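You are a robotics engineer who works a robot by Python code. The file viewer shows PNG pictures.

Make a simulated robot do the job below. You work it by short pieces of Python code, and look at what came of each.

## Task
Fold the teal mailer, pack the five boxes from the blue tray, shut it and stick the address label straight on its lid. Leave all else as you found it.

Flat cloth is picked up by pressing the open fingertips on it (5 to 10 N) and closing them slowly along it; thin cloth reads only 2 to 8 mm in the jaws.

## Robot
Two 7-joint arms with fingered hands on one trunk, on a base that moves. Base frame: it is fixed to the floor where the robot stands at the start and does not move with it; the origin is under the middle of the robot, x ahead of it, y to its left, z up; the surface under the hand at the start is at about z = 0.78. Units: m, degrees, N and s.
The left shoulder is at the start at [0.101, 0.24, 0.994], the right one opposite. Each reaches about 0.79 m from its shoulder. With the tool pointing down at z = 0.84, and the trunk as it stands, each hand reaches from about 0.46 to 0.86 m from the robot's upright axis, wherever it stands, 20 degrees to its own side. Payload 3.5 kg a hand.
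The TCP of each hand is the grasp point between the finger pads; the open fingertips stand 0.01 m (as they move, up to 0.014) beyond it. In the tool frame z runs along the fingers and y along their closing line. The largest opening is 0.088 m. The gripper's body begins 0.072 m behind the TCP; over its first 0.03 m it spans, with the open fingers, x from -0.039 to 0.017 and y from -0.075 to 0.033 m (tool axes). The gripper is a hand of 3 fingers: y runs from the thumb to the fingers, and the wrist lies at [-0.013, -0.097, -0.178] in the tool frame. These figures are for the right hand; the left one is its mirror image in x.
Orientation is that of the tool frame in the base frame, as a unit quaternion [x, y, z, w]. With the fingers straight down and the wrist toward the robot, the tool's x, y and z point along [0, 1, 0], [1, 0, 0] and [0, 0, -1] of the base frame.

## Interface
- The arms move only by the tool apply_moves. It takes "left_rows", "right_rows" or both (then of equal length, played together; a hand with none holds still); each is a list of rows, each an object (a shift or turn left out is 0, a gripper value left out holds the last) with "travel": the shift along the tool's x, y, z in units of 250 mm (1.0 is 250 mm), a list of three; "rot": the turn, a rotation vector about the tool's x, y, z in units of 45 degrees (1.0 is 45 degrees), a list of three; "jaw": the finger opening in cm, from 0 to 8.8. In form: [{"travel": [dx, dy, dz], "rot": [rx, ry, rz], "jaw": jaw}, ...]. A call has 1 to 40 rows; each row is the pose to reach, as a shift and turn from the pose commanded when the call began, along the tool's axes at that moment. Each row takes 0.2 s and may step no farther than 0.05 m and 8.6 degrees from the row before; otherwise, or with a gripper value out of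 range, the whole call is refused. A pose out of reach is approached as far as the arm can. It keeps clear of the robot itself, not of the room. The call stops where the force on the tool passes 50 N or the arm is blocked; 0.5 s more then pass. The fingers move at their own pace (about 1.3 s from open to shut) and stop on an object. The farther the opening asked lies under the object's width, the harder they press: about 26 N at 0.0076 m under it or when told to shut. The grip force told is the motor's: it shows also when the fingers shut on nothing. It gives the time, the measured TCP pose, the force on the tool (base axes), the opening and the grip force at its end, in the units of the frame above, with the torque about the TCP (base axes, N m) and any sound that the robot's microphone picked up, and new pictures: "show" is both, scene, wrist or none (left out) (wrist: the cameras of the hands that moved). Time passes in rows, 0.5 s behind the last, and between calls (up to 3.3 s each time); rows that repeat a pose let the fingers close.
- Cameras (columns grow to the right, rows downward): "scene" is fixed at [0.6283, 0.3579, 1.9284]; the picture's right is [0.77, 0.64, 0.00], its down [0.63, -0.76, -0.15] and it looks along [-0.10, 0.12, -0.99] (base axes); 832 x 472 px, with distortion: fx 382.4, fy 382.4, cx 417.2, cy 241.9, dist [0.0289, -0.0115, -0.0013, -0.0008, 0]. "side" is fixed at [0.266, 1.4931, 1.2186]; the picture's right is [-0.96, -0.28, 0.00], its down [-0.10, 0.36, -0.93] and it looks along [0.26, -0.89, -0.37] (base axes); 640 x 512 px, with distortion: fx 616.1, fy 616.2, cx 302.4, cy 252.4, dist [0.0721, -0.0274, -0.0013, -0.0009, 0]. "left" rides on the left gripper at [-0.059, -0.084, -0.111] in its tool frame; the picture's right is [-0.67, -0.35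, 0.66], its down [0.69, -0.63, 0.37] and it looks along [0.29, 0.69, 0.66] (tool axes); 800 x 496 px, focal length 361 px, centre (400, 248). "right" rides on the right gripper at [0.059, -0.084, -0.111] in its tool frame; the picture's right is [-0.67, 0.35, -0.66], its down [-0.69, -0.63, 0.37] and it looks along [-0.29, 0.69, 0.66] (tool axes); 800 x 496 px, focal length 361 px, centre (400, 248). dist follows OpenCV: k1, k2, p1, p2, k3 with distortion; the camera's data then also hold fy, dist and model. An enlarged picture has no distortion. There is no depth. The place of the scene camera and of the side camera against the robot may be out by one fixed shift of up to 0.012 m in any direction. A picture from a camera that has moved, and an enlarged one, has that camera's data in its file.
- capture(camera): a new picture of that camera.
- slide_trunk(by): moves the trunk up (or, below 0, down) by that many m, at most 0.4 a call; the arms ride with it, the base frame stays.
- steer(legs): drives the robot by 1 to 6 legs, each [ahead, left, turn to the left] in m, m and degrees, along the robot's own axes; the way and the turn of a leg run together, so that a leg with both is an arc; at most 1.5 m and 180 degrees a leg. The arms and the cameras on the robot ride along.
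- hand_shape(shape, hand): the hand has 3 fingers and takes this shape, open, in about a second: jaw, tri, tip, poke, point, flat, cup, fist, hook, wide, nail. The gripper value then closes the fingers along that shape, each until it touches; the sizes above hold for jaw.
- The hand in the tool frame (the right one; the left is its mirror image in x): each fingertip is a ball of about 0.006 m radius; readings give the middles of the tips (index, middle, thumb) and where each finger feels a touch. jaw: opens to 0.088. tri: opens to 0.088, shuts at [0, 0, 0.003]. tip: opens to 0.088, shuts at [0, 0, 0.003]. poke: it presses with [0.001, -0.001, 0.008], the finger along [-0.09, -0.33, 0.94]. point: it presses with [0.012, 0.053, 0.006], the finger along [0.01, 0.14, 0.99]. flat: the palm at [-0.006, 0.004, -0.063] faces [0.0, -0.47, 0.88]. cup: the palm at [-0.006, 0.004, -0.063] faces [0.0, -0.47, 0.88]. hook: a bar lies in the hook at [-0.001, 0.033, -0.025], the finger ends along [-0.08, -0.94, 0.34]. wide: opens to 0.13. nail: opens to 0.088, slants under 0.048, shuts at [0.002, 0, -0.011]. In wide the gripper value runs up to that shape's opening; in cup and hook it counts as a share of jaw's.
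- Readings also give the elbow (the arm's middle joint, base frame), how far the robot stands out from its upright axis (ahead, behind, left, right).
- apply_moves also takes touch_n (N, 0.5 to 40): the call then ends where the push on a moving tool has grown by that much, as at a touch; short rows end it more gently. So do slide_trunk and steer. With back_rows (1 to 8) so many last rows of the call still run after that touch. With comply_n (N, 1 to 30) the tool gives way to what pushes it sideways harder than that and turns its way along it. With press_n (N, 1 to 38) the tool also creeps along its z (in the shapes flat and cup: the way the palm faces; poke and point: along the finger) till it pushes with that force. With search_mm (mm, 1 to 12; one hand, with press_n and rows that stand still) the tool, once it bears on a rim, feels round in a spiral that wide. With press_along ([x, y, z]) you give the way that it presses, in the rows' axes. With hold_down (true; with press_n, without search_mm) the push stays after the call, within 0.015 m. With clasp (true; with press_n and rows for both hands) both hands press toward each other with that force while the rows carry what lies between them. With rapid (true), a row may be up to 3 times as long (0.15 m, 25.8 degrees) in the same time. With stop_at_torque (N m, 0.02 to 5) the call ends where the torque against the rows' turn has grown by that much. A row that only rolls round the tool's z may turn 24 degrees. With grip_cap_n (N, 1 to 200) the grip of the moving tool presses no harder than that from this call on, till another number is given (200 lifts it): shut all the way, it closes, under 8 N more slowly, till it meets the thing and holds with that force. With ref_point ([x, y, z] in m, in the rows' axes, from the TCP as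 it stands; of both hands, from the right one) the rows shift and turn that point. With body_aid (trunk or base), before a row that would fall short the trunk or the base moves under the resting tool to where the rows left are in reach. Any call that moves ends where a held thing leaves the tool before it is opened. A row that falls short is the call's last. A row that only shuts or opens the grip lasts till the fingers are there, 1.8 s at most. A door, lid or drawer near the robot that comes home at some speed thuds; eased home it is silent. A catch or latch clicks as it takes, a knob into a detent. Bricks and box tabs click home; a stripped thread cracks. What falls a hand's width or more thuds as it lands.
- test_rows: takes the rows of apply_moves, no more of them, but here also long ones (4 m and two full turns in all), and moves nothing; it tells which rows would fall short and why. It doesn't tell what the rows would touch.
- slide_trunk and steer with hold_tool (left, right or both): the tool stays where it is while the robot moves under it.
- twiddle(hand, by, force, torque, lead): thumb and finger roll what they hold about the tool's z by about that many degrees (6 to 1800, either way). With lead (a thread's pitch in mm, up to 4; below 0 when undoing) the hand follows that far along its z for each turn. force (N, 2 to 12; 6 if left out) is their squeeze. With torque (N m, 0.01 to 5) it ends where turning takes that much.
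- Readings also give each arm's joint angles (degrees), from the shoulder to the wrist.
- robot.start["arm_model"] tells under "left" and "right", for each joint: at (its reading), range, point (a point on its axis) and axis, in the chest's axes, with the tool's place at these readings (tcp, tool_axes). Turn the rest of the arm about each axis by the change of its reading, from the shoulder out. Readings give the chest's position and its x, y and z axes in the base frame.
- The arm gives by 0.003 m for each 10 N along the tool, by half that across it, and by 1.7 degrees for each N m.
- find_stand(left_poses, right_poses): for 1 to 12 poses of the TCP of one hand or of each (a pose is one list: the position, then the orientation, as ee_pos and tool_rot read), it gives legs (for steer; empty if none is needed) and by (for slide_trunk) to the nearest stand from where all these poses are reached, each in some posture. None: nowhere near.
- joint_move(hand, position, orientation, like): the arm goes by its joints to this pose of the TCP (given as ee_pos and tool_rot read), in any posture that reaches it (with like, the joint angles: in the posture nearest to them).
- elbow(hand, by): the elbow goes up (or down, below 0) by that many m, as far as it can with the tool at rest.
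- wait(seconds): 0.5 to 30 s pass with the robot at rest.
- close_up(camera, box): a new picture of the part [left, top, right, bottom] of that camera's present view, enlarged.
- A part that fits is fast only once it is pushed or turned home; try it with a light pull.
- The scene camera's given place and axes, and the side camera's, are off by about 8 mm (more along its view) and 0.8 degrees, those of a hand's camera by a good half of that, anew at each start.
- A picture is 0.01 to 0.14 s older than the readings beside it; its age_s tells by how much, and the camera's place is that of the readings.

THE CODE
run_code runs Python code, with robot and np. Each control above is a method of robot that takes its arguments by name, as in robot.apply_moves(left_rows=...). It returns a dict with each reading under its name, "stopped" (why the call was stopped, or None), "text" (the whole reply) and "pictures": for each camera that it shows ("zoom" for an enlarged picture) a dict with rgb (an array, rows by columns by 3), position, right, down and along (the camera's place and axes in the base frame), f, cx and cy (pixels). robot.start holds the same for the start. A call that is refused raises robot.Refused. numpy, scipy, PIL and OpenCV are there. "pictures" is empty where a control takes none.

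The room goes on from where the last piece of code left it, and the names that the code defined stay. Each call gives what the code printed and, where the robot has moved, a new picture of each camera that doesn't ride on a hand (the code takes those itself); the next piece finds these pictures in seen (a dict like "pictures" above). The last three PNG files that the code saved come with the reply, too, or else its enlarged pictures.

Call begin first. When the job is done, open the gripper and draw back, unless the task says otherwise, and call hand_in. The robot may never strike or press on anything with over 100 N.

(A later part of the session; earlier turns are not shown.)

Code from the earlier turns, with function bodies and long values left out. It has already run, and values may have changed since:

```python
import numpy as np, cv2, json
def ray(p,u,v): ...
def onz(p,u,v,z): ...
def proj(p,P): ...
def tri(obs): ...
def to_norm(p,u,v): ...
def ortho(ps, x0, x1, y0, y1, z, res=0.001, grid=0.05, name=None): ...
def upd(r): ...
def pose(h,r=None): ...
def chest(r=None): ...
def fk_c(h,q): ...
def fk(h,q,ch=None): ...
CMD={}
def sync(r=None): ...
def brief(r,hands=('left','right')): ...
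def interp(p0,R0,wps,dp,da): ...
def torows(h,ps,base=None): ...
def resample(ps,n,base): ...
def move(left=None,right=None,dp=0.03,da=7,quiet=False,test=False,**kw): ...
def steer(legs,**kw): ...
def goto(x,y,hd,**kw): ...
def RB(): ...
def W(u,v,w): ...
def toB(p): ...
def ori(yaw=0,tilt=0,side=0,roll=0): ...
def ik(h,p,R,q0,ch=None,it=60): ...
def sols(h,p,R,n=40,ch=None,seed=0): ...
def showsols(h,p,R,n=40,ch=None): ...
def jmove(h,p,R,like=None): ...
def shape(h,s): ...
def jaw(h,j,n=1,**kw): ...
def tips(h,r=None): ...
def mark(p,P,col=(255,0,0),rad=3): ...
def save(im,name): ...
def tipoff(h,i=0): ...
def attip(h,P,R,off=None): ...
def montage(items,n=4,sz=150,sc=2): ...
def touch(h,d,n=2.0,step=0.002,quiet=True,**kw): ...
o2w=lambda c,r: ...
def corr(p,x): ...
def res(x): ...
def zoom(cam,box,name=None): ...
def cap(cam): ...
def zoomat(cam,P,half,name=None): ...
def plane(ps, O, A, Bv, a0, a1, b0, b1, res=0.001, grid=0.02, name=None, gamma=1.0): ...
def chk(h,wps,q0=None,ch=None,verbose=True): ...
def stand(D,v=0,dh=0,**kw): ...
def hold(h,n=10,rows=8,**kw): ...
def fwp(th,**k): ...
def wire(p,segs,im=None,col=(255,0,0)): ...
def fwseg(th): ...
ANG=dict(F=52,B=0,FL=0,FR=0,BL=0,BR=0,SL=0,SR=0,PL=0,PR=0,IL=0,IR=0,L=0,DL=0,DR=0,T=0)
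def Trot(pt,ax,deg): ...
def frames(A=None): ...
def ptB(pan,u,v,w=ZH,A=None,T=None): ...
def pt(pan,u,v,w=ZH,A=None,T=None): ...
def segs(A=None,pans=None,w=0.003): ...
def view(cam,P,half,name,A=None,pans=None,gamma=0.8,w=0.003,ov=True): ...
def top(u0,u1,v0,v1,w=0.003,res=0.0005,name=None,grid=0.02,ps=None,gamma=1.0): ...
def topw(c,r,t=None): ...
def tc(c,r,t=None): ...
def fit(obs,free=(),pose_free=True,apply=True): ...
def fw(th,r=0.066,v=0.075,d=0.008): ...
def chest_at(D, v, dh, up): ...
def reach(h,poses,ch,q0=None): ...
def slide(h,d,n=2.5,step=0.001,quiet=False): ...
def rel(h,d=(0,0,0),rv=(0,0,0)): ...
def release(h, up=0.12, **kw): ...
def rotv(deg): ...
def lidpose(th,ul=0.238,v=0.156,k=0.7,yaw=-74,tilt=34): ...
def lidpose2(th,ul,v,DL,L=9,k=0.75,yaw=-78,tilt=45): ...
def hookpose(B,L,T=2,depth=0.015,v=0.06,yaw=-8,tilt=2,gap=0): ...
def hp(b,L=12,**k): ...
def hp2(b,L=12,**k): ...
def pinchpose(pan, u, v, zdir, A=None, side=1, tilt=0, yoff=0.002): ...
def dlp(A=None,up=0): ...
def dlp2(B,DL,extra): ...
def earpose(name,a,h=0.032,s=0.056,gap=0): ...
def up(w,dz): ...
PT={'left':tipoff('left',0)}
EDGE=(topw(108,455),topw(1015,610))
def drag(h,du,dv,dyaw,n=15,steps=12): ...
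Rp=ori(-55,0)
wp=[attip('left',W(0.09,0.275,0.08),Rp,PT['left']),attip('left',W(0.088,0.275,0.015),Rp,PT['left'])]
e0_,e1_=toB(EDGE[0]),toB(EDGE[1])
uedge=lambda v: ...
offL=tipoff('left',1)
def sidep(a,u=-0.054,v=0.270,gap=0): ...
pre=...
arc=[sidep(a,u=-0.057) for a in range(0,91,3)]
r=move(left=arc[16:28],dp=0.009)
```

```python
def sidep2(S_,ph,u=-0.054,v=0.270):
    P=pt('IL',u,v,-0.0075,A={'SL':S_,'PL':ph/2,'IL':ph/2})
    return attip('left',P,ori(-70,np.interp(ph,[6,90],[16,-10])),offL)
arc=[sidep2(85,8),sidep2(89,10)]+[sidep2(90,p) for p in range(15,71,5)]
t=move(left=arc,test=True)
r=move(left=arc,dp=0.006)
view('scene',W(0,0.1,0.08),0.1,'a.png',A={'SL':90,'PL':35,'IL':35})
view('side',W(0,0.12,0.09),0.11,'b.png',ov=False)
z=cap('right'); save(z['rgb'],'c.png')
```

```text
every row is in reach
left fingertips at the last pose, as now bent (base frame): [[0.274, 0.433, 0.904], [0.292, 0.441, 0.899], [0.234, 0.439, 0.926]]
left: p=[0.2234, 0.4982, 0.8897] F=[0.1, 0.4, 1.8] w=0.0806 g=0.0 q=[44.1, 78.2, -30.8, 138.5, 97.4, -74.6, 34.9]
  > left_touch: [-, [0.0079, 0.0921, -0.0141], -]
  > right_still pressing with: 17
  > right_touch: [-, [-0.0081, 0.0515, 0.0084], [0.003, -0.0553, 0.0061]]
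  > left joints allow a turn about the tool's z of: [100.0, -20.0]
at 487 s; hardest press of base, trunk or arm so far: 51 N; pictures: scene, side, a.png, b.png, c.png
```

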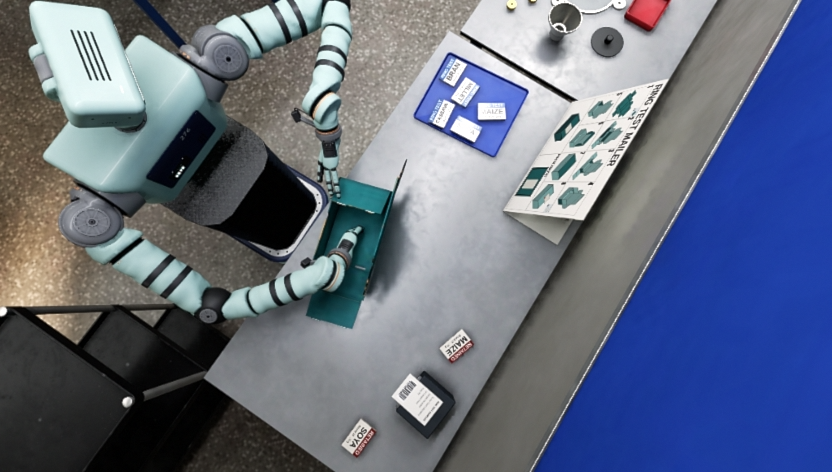

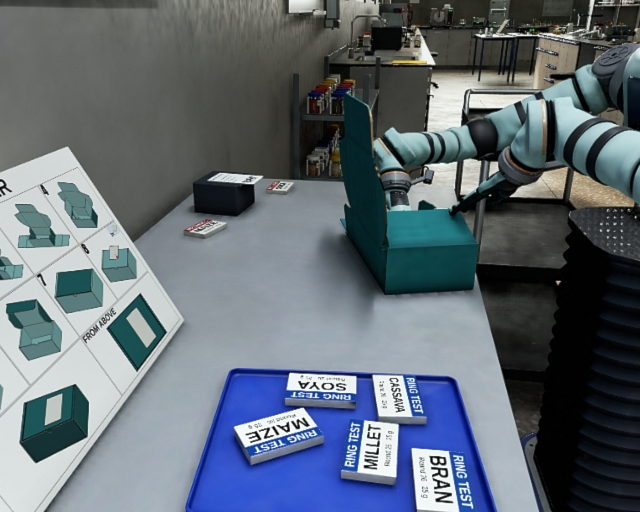

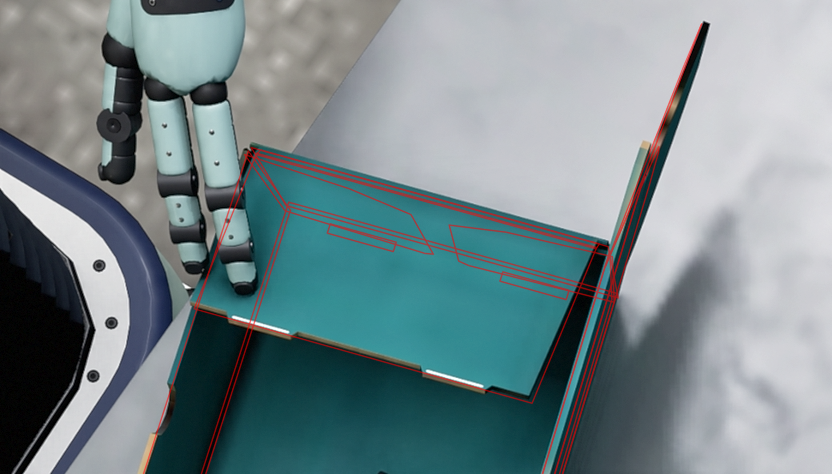

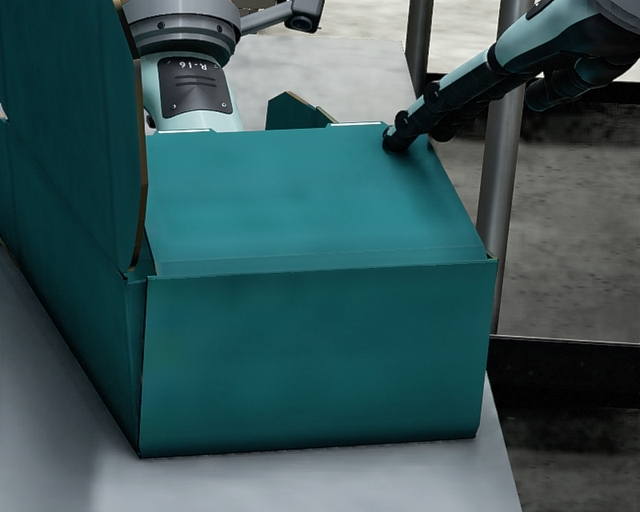

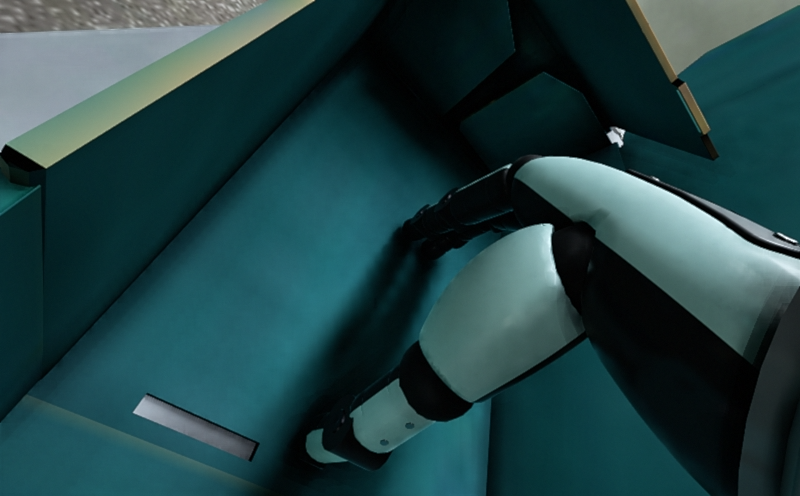

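```python
r=move(left=[sidep2(90,60),sidep2(88,50),sidep2(82,45),sidep2(74,40),sidep2(66,35),sidep2(58,30),sidep2(48,25)],dp=0.01)
r=move(left=[rel('left',RB().apply([0,0.03,0.0])),(W(-0.02,0.30,0.13),ori(-75,25))],quiet=True)
shape('left','jaw'); r=upd(robot.wait(seconds=0.5))
za=view('side',W(0,0.15,0.09),0.12,'a.png',ov=False)
zb=view('scene',W(0,0.1,0.08),0.12,'b.png',A={'SL':58,'PL':35,'IL':5})
```

```text
left: p=[0.168, 0.6263, 0.8747] F=[-0.7, 0.3, -0.9] w=0.0806 g=0.1 q=[-22.9, 76.5, 25.9, 130.3, 120.0, -57.2, -22.2]
  > right_still pressing with: 17
  > right_touch: [-, [-0.0083, 0.0533, 0.0096], [0.0032, -0.0541, 0.0065]]
  > left joints allow a turn about the tool's z of: [210.0, -40.0]
at 496 s; hardest press of base, trunk or arm so far: 51 N; pictures: scene, side, a.png, b.png
```

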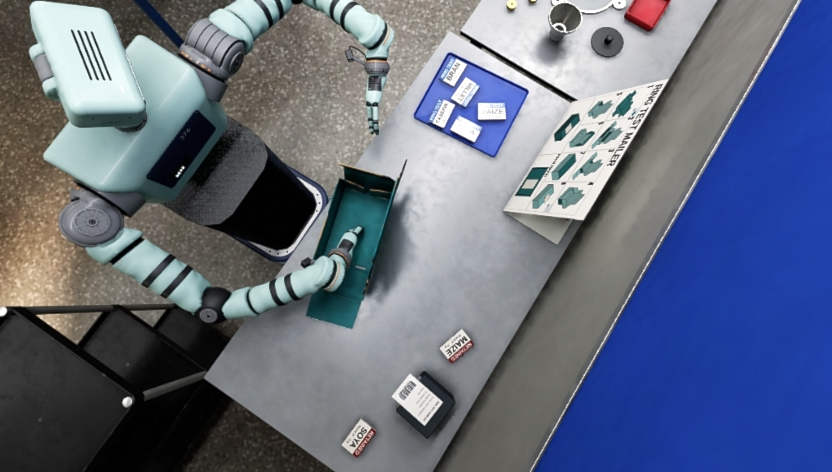

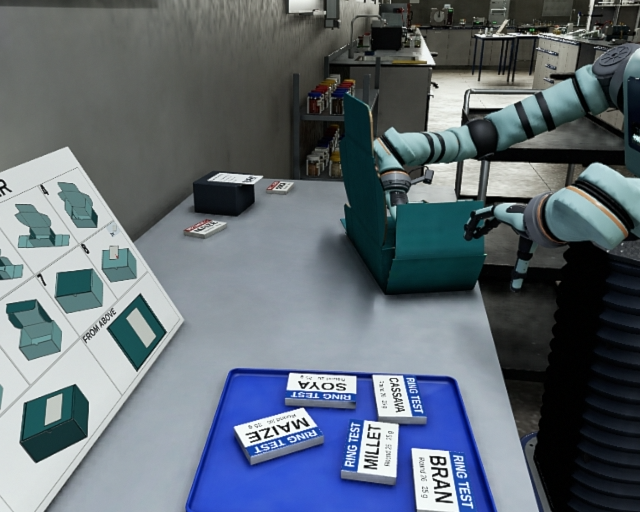

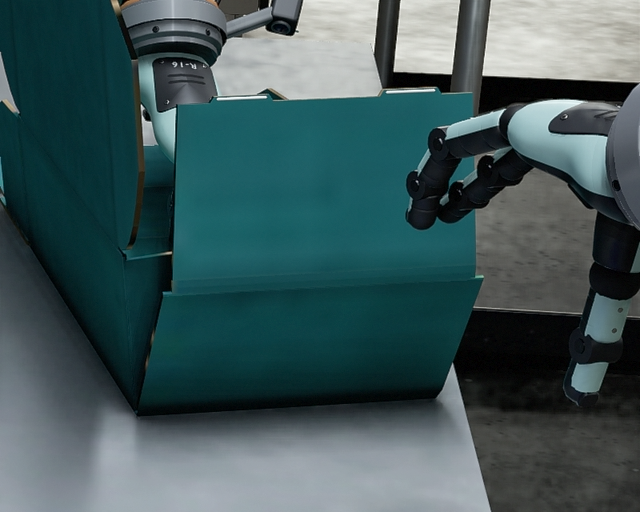

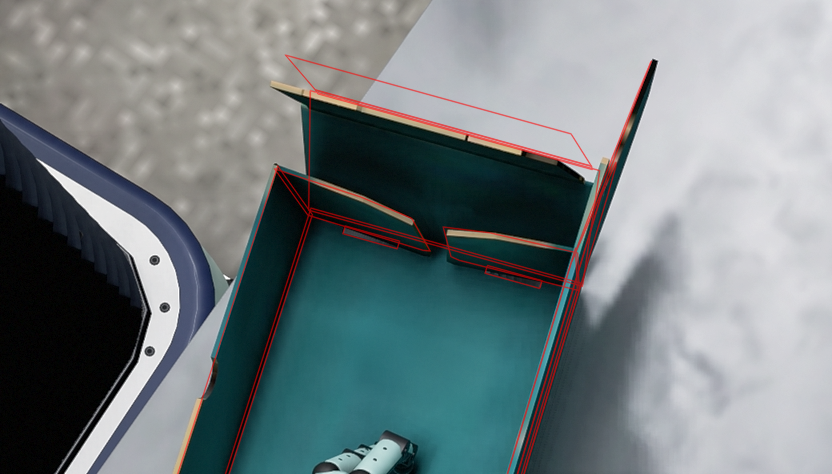

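```python
ANG.update(SL=64,PL=35,IL=4)
fit([((za,164,293),'SL',(78,202.5,0)),((za,483,277),'SL',(-78,202.5,0)),((za,176,106),'IL',(71,290,0)),((za,473,94),'IL',(-71,290,0)),((zb,272,84),'IL',(-71,290,1.5))],free=['SL','PL'],pose_free=False)
def rollpose(n,S_,ph,u=0.0,gap=0,yaw=90):
    sg=1 if n=='L' else -1
    P_=min(ph*0.88,90); I_=ph-P_
    r_=np.interp(ph,[100,135,180],[0.060,0.056,0.047])
    F=ptB('I'+n,u,sg*(0.209+r_),-0.0062-gap,A={'S'+n:S_,'P'+n:P_,'I'+n:I_})
    t=np.interp(ph,[60,90,120],[30,16,0])
    D=(0.1268-sg*F[1])/np.cos(np.radians(t))
    o=0.066 if ph<112 else min(0.066,D-0.012)
    R=ori(-sg*yaw,t)
    return (W(*F)-R.apply([0,o/2+0.006,0.002]),R,o*100)
for ph in (40,60,80,90,100,110,120,135,150,165,180):
    p,R,o=rollpose('L',90,ph); print(ph,round(o,1),'finger',toB(p+R.apply([0,o/200+0.006,0.002])).round(4),'thumb',toB(p+R.apply([0,-o/200-0.006,0.002])).round(4))
seq=[rollpose('L',64,40,gap=0.02),rollpose('L',78,42),rollpose('L',90,48)]+[rollpose('L',90,p) for p in (60,90,120,150,180)]
chk('left',seq); t=move(left=seq,test=True)
reach('left',seq,chest(),q0=[60,60,-50,90,120,-60,-30])
```

```text
shift [0. 0. 0.] hd 24.14 {'SL': np.float64(66.4), 'PL': np.float64(32.2)} res [-0.9  1.3 -0.5  0.6 -0.1 -0.7 -0.8 -1.   0.3 -0.5]
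40 6.6 finger [0.     0.0826 0.1412] thumb [-0.      0.1501  0.1022]
60 6.6 finger [-0.      0.0657  0.1256] thumb [-0.      0.1333  0.0866]
80 6.6 finger [-0.      0.0551  0.1052] thumb [-0.      0.1281  0.0777]
90 6.6 finger [0.     0.0526 0.0939] thumb [0.     0.1276 0.0724]
100 6.6 finger [-0.      0.0521  0.0824] thumb [-0.      0.1287  0.068 ]
110 6.6 finger [0.     0.0546 0.0721] thumb [-0.      0.1322  0.0649]
120 5.6 finger [-0.      0.0587  0.0628] thumb [-0.      0.1268  0.0628]
135 4.7 finger [0.     0.0675 0.0508] thumb [0.     0.1268 0.0508]
150 3.5 finger [-0.      0.0793  0.043 ] thumb [0.     0.1268 0.043 ]
165 2.3 finger [0.     0.0921 0.0387] thumb [0.     0.1268 0.0387]
180 1.0 finger [0.     0.1048 0.038 ] thumb [0.     0.1268 0.038 ]
   left [21, 67, -3, 103, 147, -74, -44] elbow [-0.23  0.52  0.2 ] err 0
   left [29, 63, -11, 106, 138, -67, -39] elbow [-0.21  0.49  0.18] err 0
   left [33, 60, -16, 106, 131, -64, -36] elbow [-0.2   0.47  0.17] err 0
   left [33, 58, -18, 106, 129, -63, -37] elbow [-0.19  0.47  0.17] err 0
   left [43, 61, -29, 107, 118, -65, -23] elbow [-0.16  0.46  0.2 ] err 0
   left [54, 61, -41, 106, 110, -74, -8] elbow [-0.13  0.44  0.22] err 0
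   left [51, 61, -41, 106, 109, -72, -11] elbow [-0.14  0.44  0.21] err 0
   left [49, 63, -40, 106, 110, -72, -13] elbow [-0.15  0.45  0.21] err 0
left margin 17 err 0
every row is in reach
left fingertips at the last pose, as now bent (base frame): [[0.335, 0.466, 0.818], [0.348, 0.471, 0.816], [0.299, 0.559, 0.819]]
   left [26, 81, -20, 103, 161, -62, -61] elbow [-0.23  0.53  0.26] err 0
   left [35, 77, -28, 106, 151, -54, -54] elbow [-0.2   0.51  0.25] err 0
   left [41, 73, -33, 107, 144, -49, -51] elbow [-0.18  0.49  0.24] err 0
   left [41, 71, -35, 106, 142, -48, -51] elbow [-0.18  0.49  0.23] err 0
   left [56, 72, -51, 108, 127, -48, -34] elbow [-0.15  0.47  0.26] err 0
   left [69, 70, -64, 107, 115, -56, -15] elbow [-0.12  0.44  0.29] err 0
   left [66, 70, -64, 106, 114, -55, -18] elbow [-0.13  0.45  0.28] err 0
   left [65, 72, -63, 107, 115, -54, -21] elbow [-0.13  0.45  0.28] err 0
at 498 s; hardest press of base, trunk or arm so far: 51 N; pictures: scene, side
```

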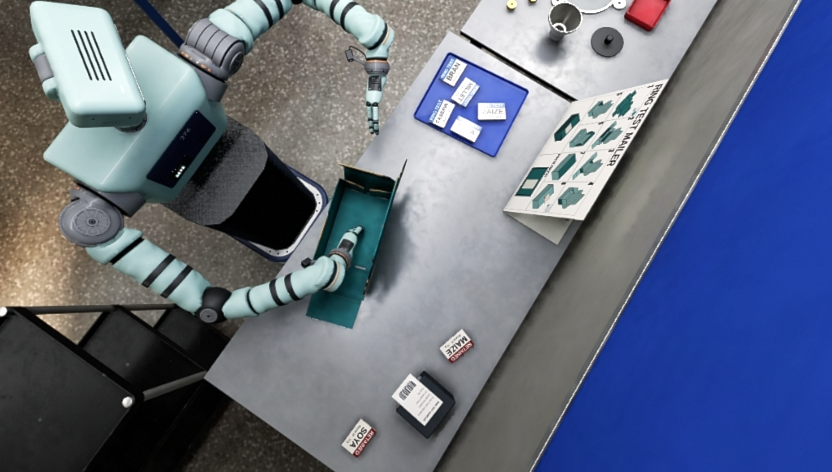

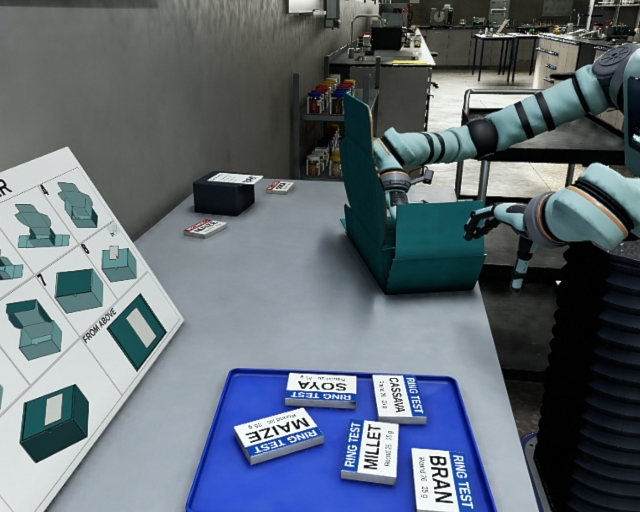

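```python
r=move(left=rollpose('L',66,36,gap=0.025),quiet=True,dp=0.02)
seq=[rollpose('L',66,36),rollpose('L',78,42),rollpose('L',90,48)]+[rollpose('L',90,p) for p in (55,60,65,70,75,80,85,90,95,100,105,110)]
r=move(left=seq,dp=0.007,grip_cap_n=12)
view('scene',W(0,0.08,0.08),0.1,'a.png',A={'SL':90,'PL':90,'IL':20})
z=cap('right'); save(z['rgb'],'b.png')
z=cap('left'); save(z['rgb'],'c.png')
```

```text
left: p=[0.3285, 0.4925, 0.8503] F=[-1.9, 2.7, 3.1] w=0.0646 g=5.6 q=[49.8, 61.6, -36.0, 107.9, 112.0, -71.5, -11.4]
  > left_touch: [[-0.0052, 0.0319, 0.0082], [0.0102, 0.0359, 0.0102], [-0.0003, -0.0302, 0.0043]]
  > right_still pressing with: 17
  > right_touch: [-, [-0.007, 0.052, 0.0093], [0.0027, -0.0541, 0.0059]]
  > left joints allow a turn about the tool's z of: [230.0, -110.0]
at 509 s; hardest press of base, trunk or arm so far: 51 N; pictures: scene, side, a.png, b.png, c.png
```

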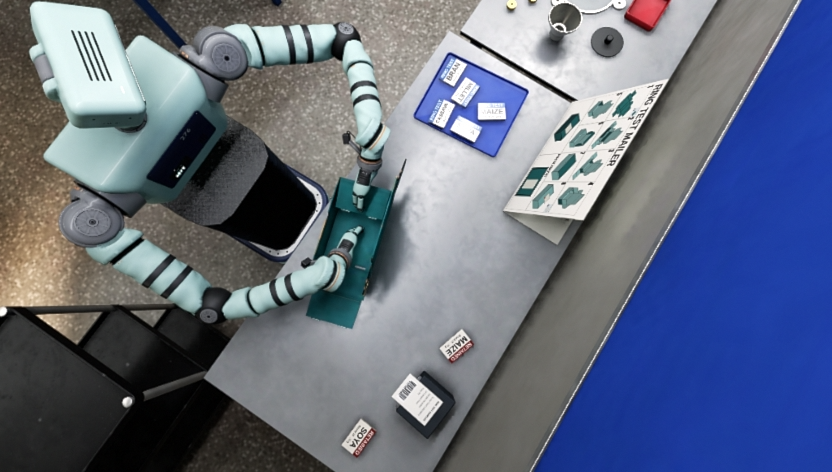

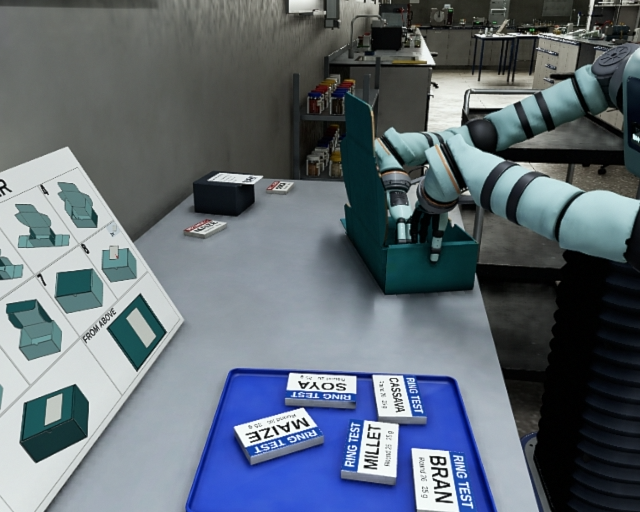

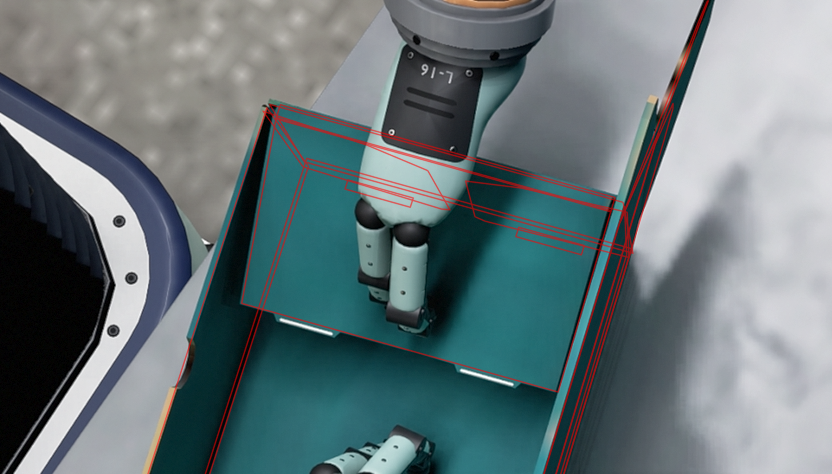

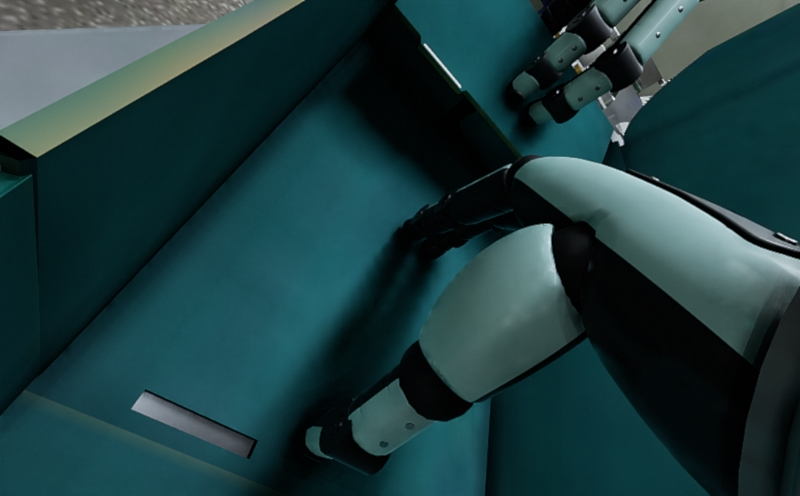

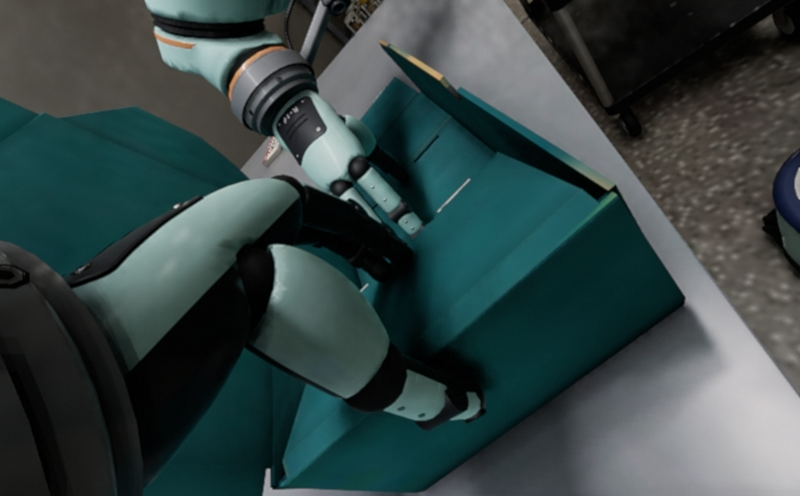

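```python
seq=[rollpose('L',90,p) for p in (116,122,128,134,140,145,150,155,160)]
print([round(s[2],2) for s in seq])
r=move(left=seq+[seq[-1]]*2,dp=0.012,grip_cap_n=14)
view('scene',W(0,0.08,0.06),0.1,'a.png',A={'SL':90,'PL':90,'IL':70})
z=cap('right'); save(z['rgb'],'b.png')
z=cap('left'); save(z['rgb'],'c.png')
```

```text
[np.float64(5.8), np.float64(5.51), np.float64(5.18), np.float64(4.8), np.float64(4.36), np.float64(3.96), np.float64(3.55), np.float64(3.13), np.float64(2.7)]
left: p=[0.3219, 0.507, 0.8244] F=[-4.2, 6.1, 6.5] w=0.0308 g=14.1 q=[50.1, 61.6, -39.3, 106.8, 108.8, -73.5, -10.3]
  > left_mean force: [-3.35, 6.77, 7.14]
  > left_touch: [[-0.0046, 0.0125, 0.0043], -, [0.0, -0.0154, 0.0008]]
  > right_mean force: [2.52, -1.38, 16.42]
  > right_still pressing with: 17
  > right_touch: [-, [-0.008, 0.0517, 0.0103], [0.0036, -0.0545, 0.0058]]
  > left joints allow a turn about the tool's z of: [230.0, -110.0]
at 514 s; hardest press of base, trunk or arm so far: 51 N; pictures: scene, side, a.png, b.png, c.png
```

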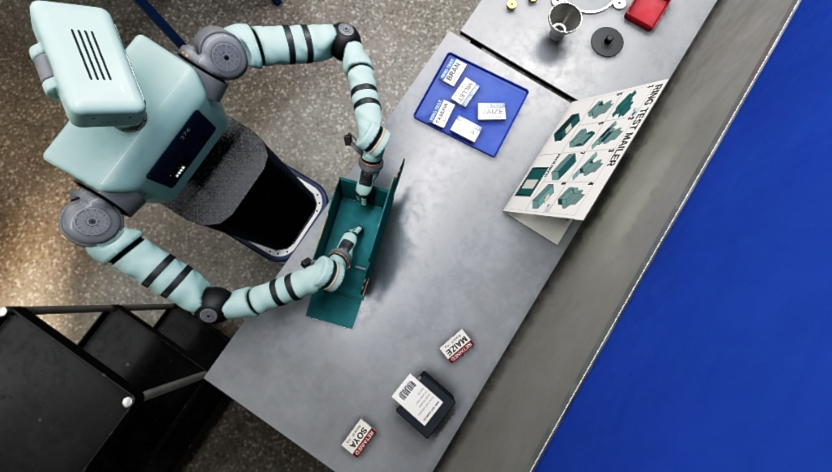

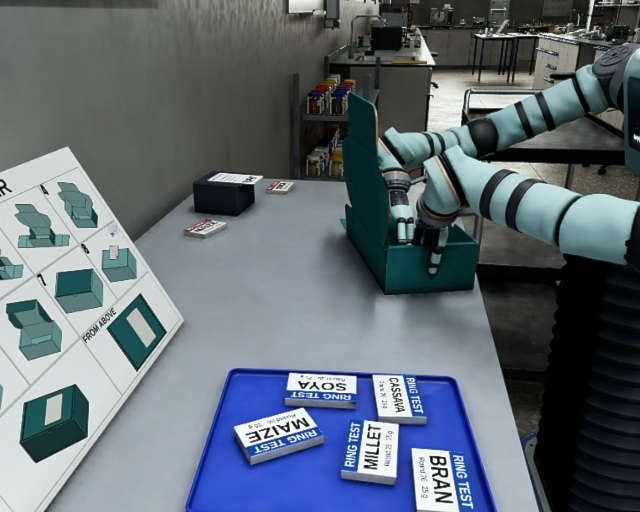

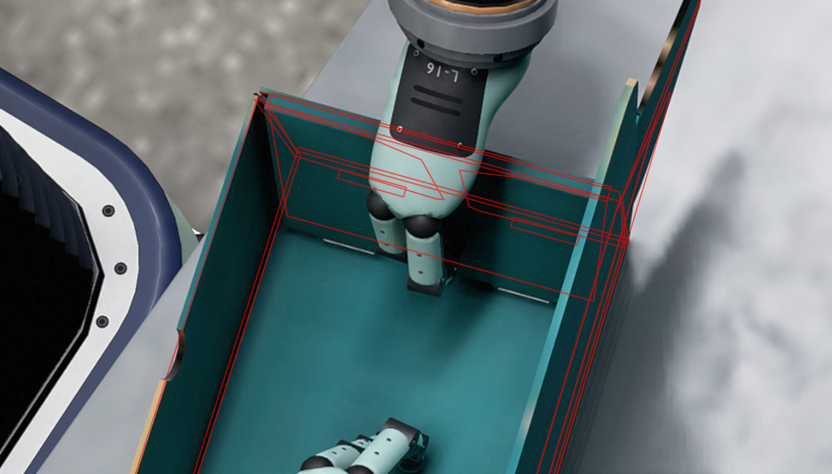

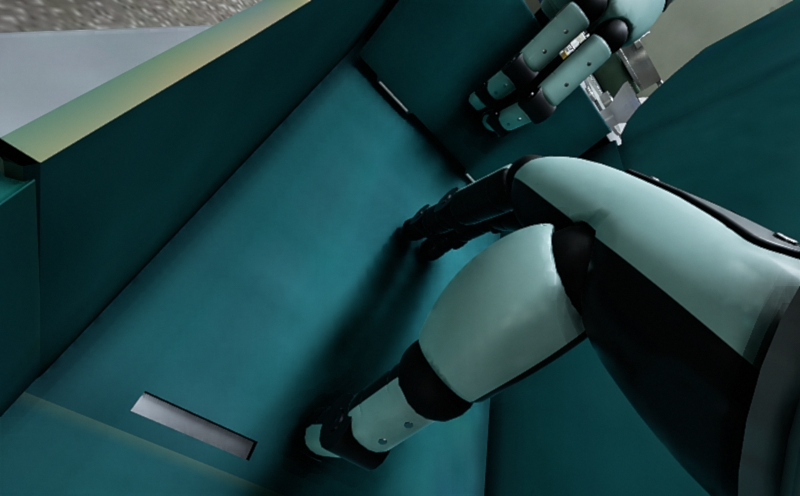

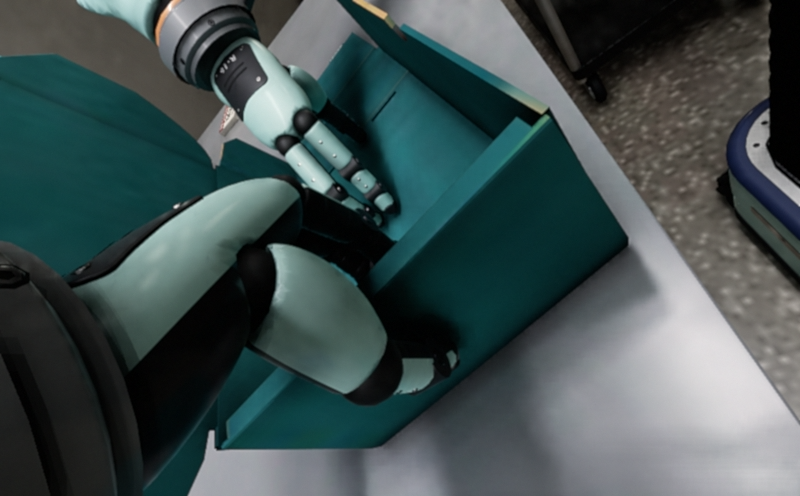

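```python
zoom('right',[330,30,490,130],'a.png')
zoom('left',[440,70,600,170],'b.png')
view('side',W(0.07,0.116,0.07),0.04,'c.png',ov=False);
```

```text
at 517 s; hardest press of base, trunk or arm so far: 51 N; pictures: a.png, b.png, c.png
```

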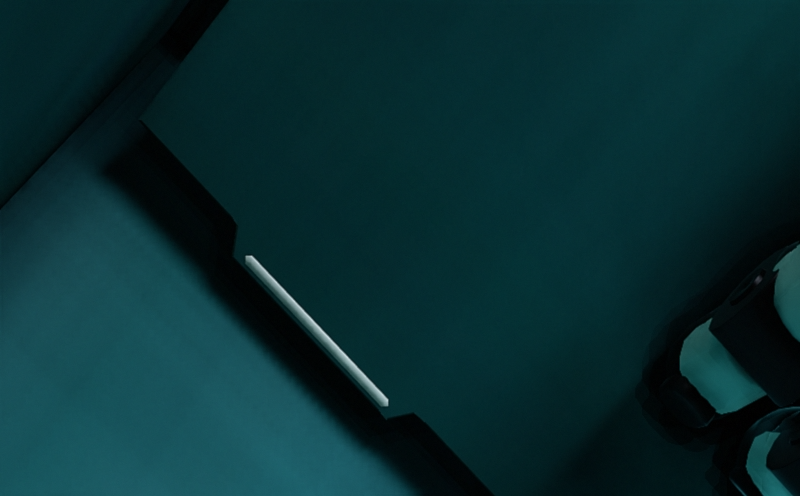

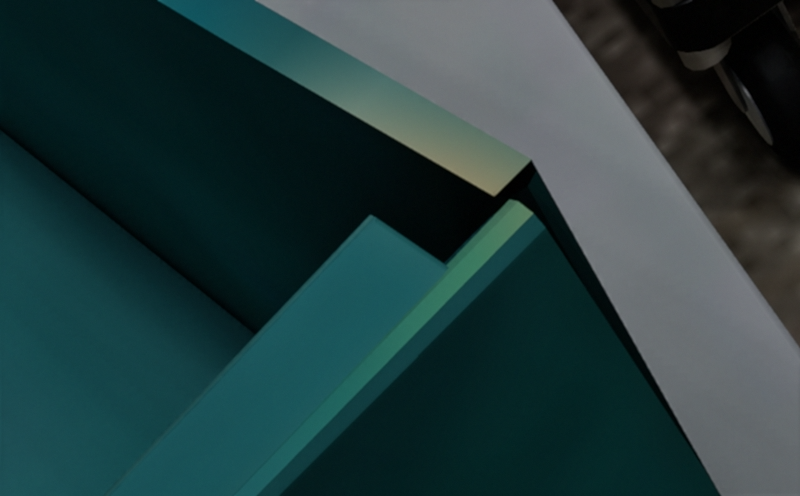

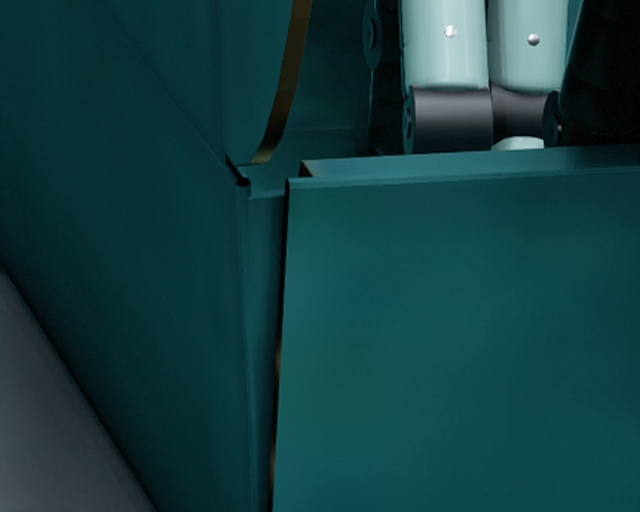

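```python
def fB(r,h):
    k=h+'_mean force'; return RB().inv().apply(r[k] if k in r else r[h+'_wrist_force']).round(1)
def snd(r): return [l for l in r['text'].split('\n') if any(w in l.lower() for w in('sound','click','thud','crack','heard'))]
def step(h,d,j=None,n=3,**kw):
    p,R=CMD[h]; w=(p+RB().apply(d),R,j) if j is not None else (p+RB().apply(d),R)
    r=move(**{h:[w]*n},quiet=True,**kw); print(toB(pose(h)[0]).round(4),'F',fB(r,h),'w',r[h+'_width'],'g',r[h+'_gripper_force'],r.get(h+'_touch'),snd(r),r['stopped']); return r
print(toB(CMD['left'][0]).round(4),toB(pose('left')[0]).round(4))
r=step('left',[0,0.003,0.0005])
r=step('left',[0,0.002,-0.0005],2.2,grip_cap_n=16)
z=cap('right'); save(z['rgb'],'b.png')
```

```text
[-0.      0.1073  0.0417] [-0.0005  0.1066  0.0444]
[0.0006 0.1066 0.0441] F [0.1 2.8 0.4] w 0.0253 g 1.2 [[-0.0052, 0.0122, 0.0055], None, [-0.0002, -0.0153, 0.0034]] [] None
[-0.      0.1098  0.0425] F [0.6 3.4 0.3] w 0.0206 g 2.6 [[-0.0057, 0.0109, 0.0042], None, [-0.0003, -0.0119, 0.0024]] [] None
at 521 s; hardest press of base, trunk or arm so far: 51 N; pictures: scene, side, b.png
```

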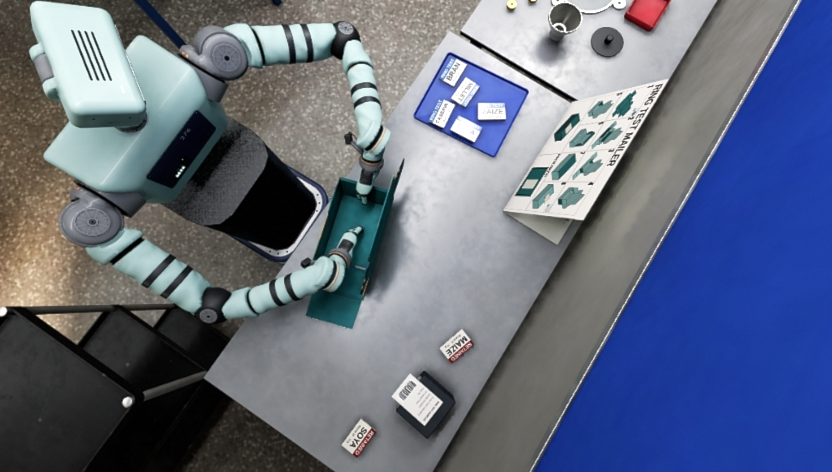

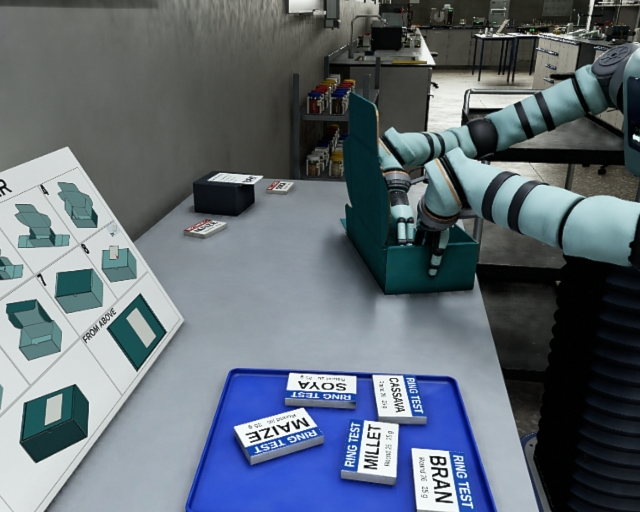

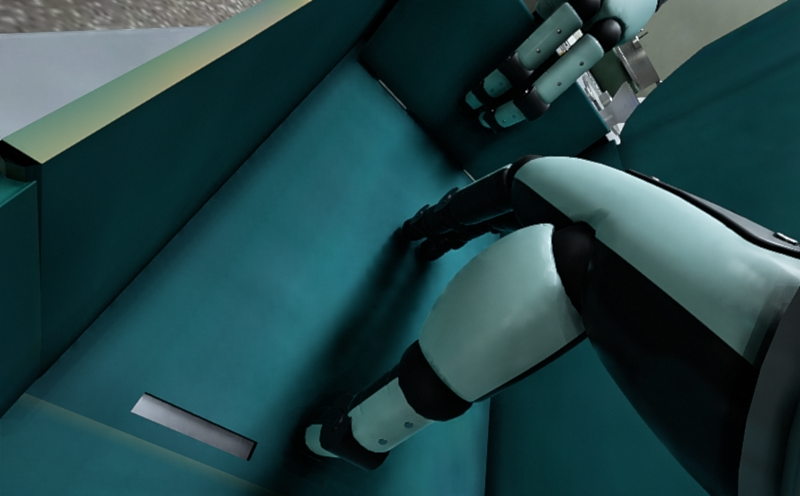

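```python
r=step('left',[0,0.003,-0.001],1.6,grip_cap_n=18)
zoom('right',[330,30,490,130],'a.png')
r=step('left',[0,0.002,0],1.0,grip_cap_n=18)
zoom('right',[330,30,490,130],'b.png')
print(r['text'])
```

```text
[-0.0005  0.1127  0.041 ] F [1.  2.1 2.2] w 0.0183 g 10.7 [[-0.0046, 0.01, 0.0043], [0.0091, 0.0101, 0.003], [-0.0004, -0.0095, 0.0024]] [] None
[-0.0003  0.1142  0.041 ] F [ 1.3 -1.2  0.4] w 0.0168 g 18.2 [[-0.0055, 0.0104, 0.0034], [0.0097, 0.0099, 0.0034], [-0.0002, -0.0083, 0.002]] [] None
time_s: 525.0
left_ee_pos: [0.319, 0.514, 0.821]
left_tool_rot: [0.978, 0.209, 0.002, 0.001]
left_wrist_force: [1.4, -2.1, 2.1]
left_mean force: [1.7, -0.5, 0.4]
left_ft_torque: [-0.04, -0.01, -0.03]
left_width: 0.0168
left_gripper_force: 18.2
left_shape: jaw
left_fingertips: [[-0.005, 0.013, 0.0026], [0.0095, 0.0142, 0.0022], [-0.0005, -0.0125, 0.0019]]
left_touch: [[-0.0055, 0.0104, 0.0034], [0.0097, 0.0099, 0.0034], [-0.0002, -0.0083, 0.002]]
left_joint angles: [48.4, 62.7, -38.4, 107.3, 109.5, -72.6, -12.0]
left_elbow: [0.0436, 0.7625, 0.9864]
right_ee_pos: [0.3848, 0.3625, 0.7907]
right_tool_rot: [-0.141, 0.99, 0.016, 0.001]
right_wrist_force: [0.6, -0.5, 16.8]
right_mean force: [0.56, -0.84, 16.99]
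right_still pressing with: 17
right_ft_torque: [-0.13, -0.07, 0.05]
right_width: 0.0776
right_gripper_force: 0.0
right_shape: jaw
right_fingertips: [[0.005, 0.0494, 0.0017], [-0.0084, 0.0499, 0.0023], [0.0015, -0.0491, 0.0002]]
right_touch: [-, [-0.0085, 0.0528, 0.0088], [0.0043, -0.0532, 0.0063]]
right_joint angles: [67.9, 25.0, -48.7, 74.2, 108.5, -81.9, -26.2]
right_elbow: [0.2601, 0.0307, 0.9551]
left joints allow a turn about the tool's z of: [230.0, -110.0]
trunk travel left (down, up): [-0.175, 0.279]
robot x, y, heading: [-0.1322, 0.26, 8.6]
stands out: [0.608, 0.259, 0.546, 0.359]
chest position: [-0.0982, 0.2629, 1.0948]
chest axes: [[0.9673, 0.1469, -0.2067], [-0.1502, 0.9887, -0.0005], [0.2043, 0.0315, 0.9784]]
hardest press of base, trunk or arm so far: 51 N
stops so far: 1
at 525 s; hardest press of base, trunk or arm so far: 51 N; pictures: scene, side, a.png, b.png
```

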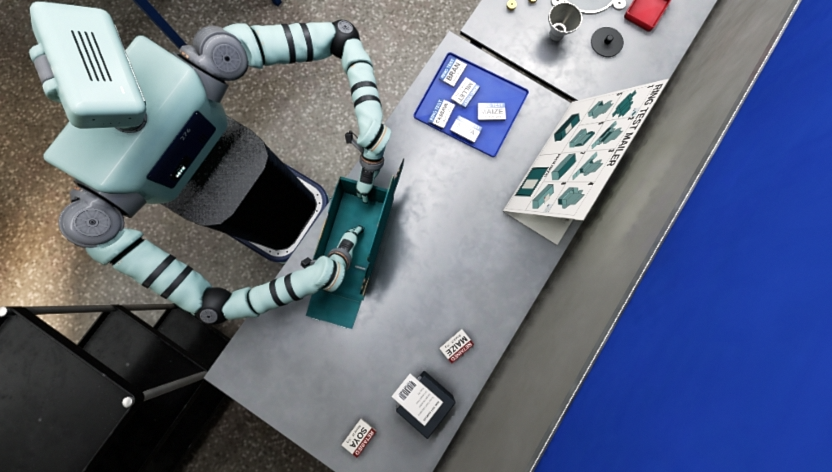

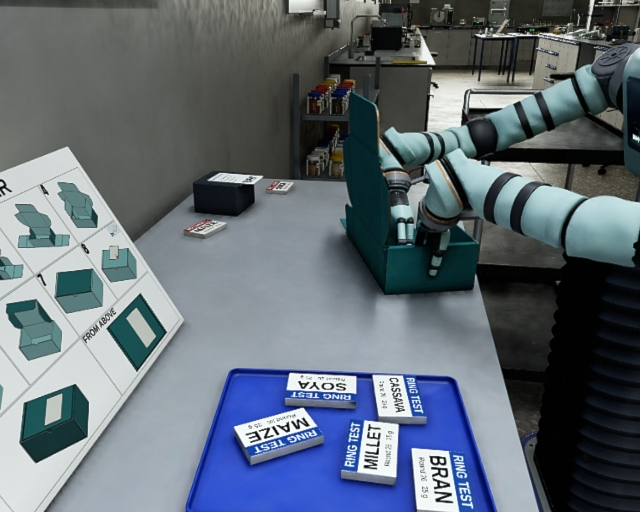

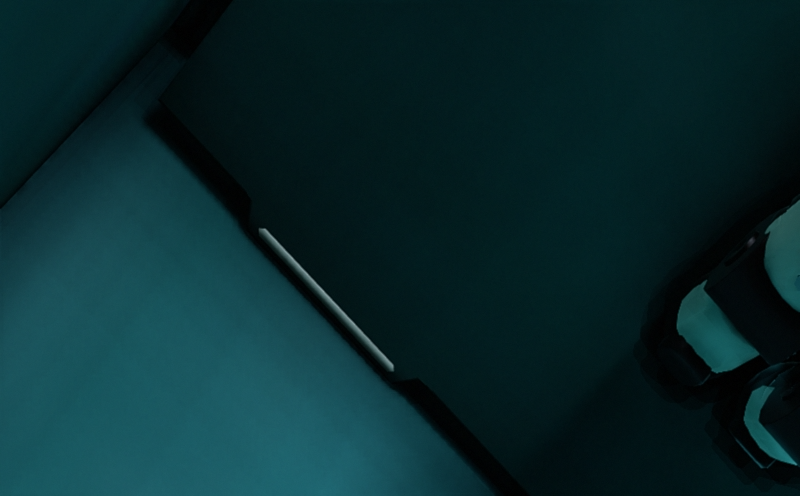

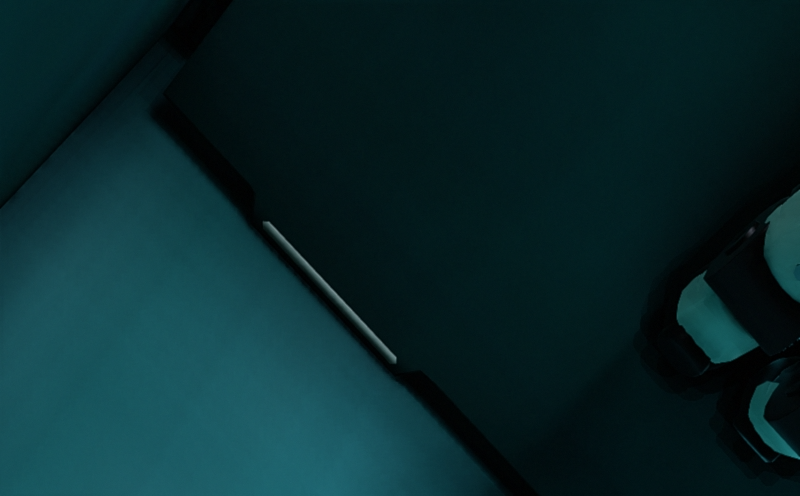

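```python
r=step('left',[0,0.001,0],0.0,n=5,grip_cap_n=27)
zoom('right',[330,30,490,130],'a.png')
```

```text
[0.0003 0.1169 0.0404] F [ 0.6  2.1 -0.2] w 0.0104 g 26.0 [[-0.0055, 0.0044, 0.0027], [0.0081, 0.0049, 0.0013], [-0.001, -0.0047, 0.0007]] [] None
at 528 s; hardest press of base, trunk or arm so far: 51 N; pictures: scene, side, a.png
```

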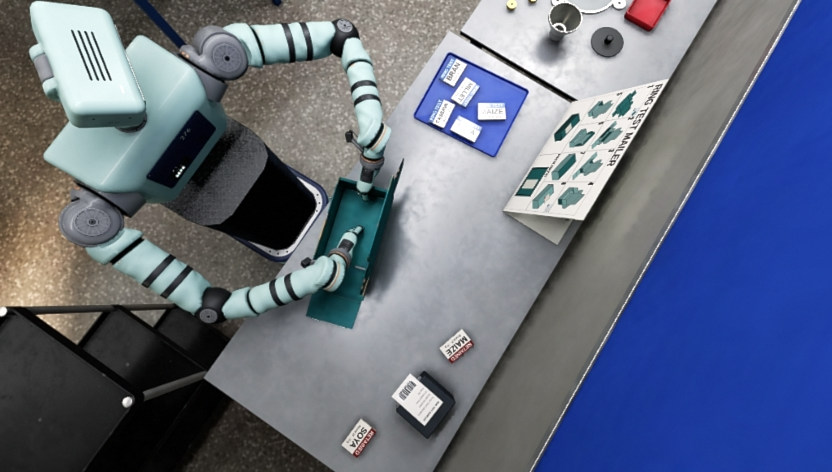

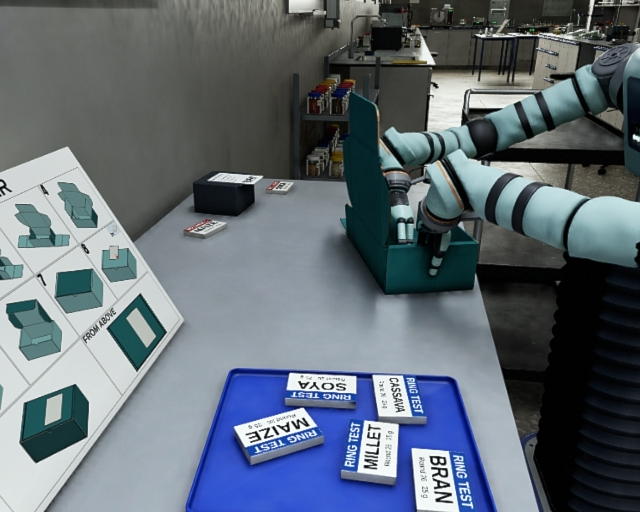

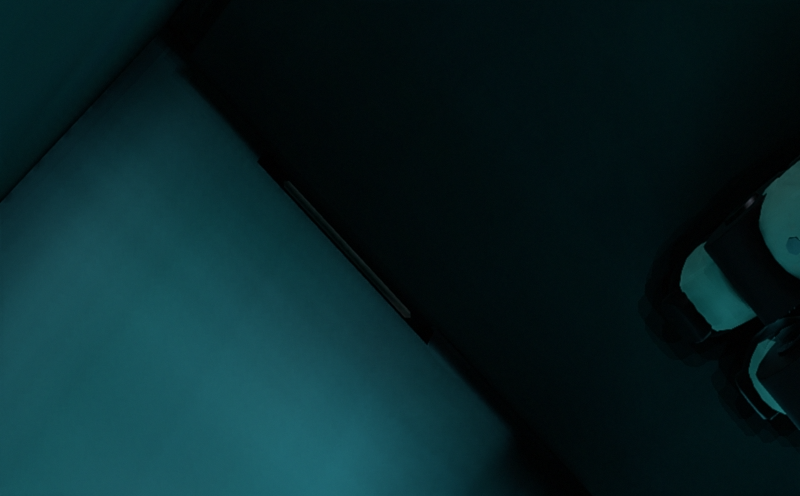

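```python
print(r['text'][-600:])
r=step('left',[0,0,0],1.5,n=3,grip_cap_n=200)
r=step('left',[0,0,0],3.5,n=3)
zoom('right',[330,30,490,130],'a.png')
r=move(left=[rel('left',[0,0,0.075]),(W(0.0,0.2,0.16),ori(-70,0))],quiet=True,dp=0.02)
view('scene',W(0,0.05,0.04),0.13,'b.png',ov=False)
view('side',W(0.0,0.116,0.07),0.1,'c.png',ov=False);
```

```text
023], [0.0008, -0.0479, -0.0002]]
right_touch: [-, [-0.0079, 0.0519, 0.0084], [0.0046, -0.0526, 0.0061]]
right_joint angles: [67.9, 25.0, -48.7, 74.2, 108.5, -81.9, -26.2]
right_elbow: [0.2579, 0.0317, 0.9524]
left joints allow a turn about the tool's z of: [230.0, -110.0]
trunk travel left (down, up): [-0.175, 0.279]
robot x, y, heading: [-0.1323, 0.26, 8.6]
stands out: [0.608, 0.259, 0.547, 0.358]
chest position: [-0.0985, 0.2634, 1.0948]
chest axes: [[0.9674, 0.1469, -0.2065], [-0.1503, 0.9886, -0.001], [0.204, 0.032, 0.9784]]
hardest press of base, trunk or arm so far: 51 N
stops so far: 1
[0.0002 0.1172 0.041 ] F [ 0.5  0.5 -0.7] w 0.0163 g 0.0 [None, [0.0103, 0.004, 0.0012], [-0.0009, -0.0063, 0.0003]] [] None
[1.000e-04 1.171e-01 4.130e-02] F [-0.   0.1 -0.3] w 0.0336 g 0.0 None [] None
at 536 s; hardest press of base, trunk or arm so far: 51 N; pictures: scene, side, a.png, b.png, c.png
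```

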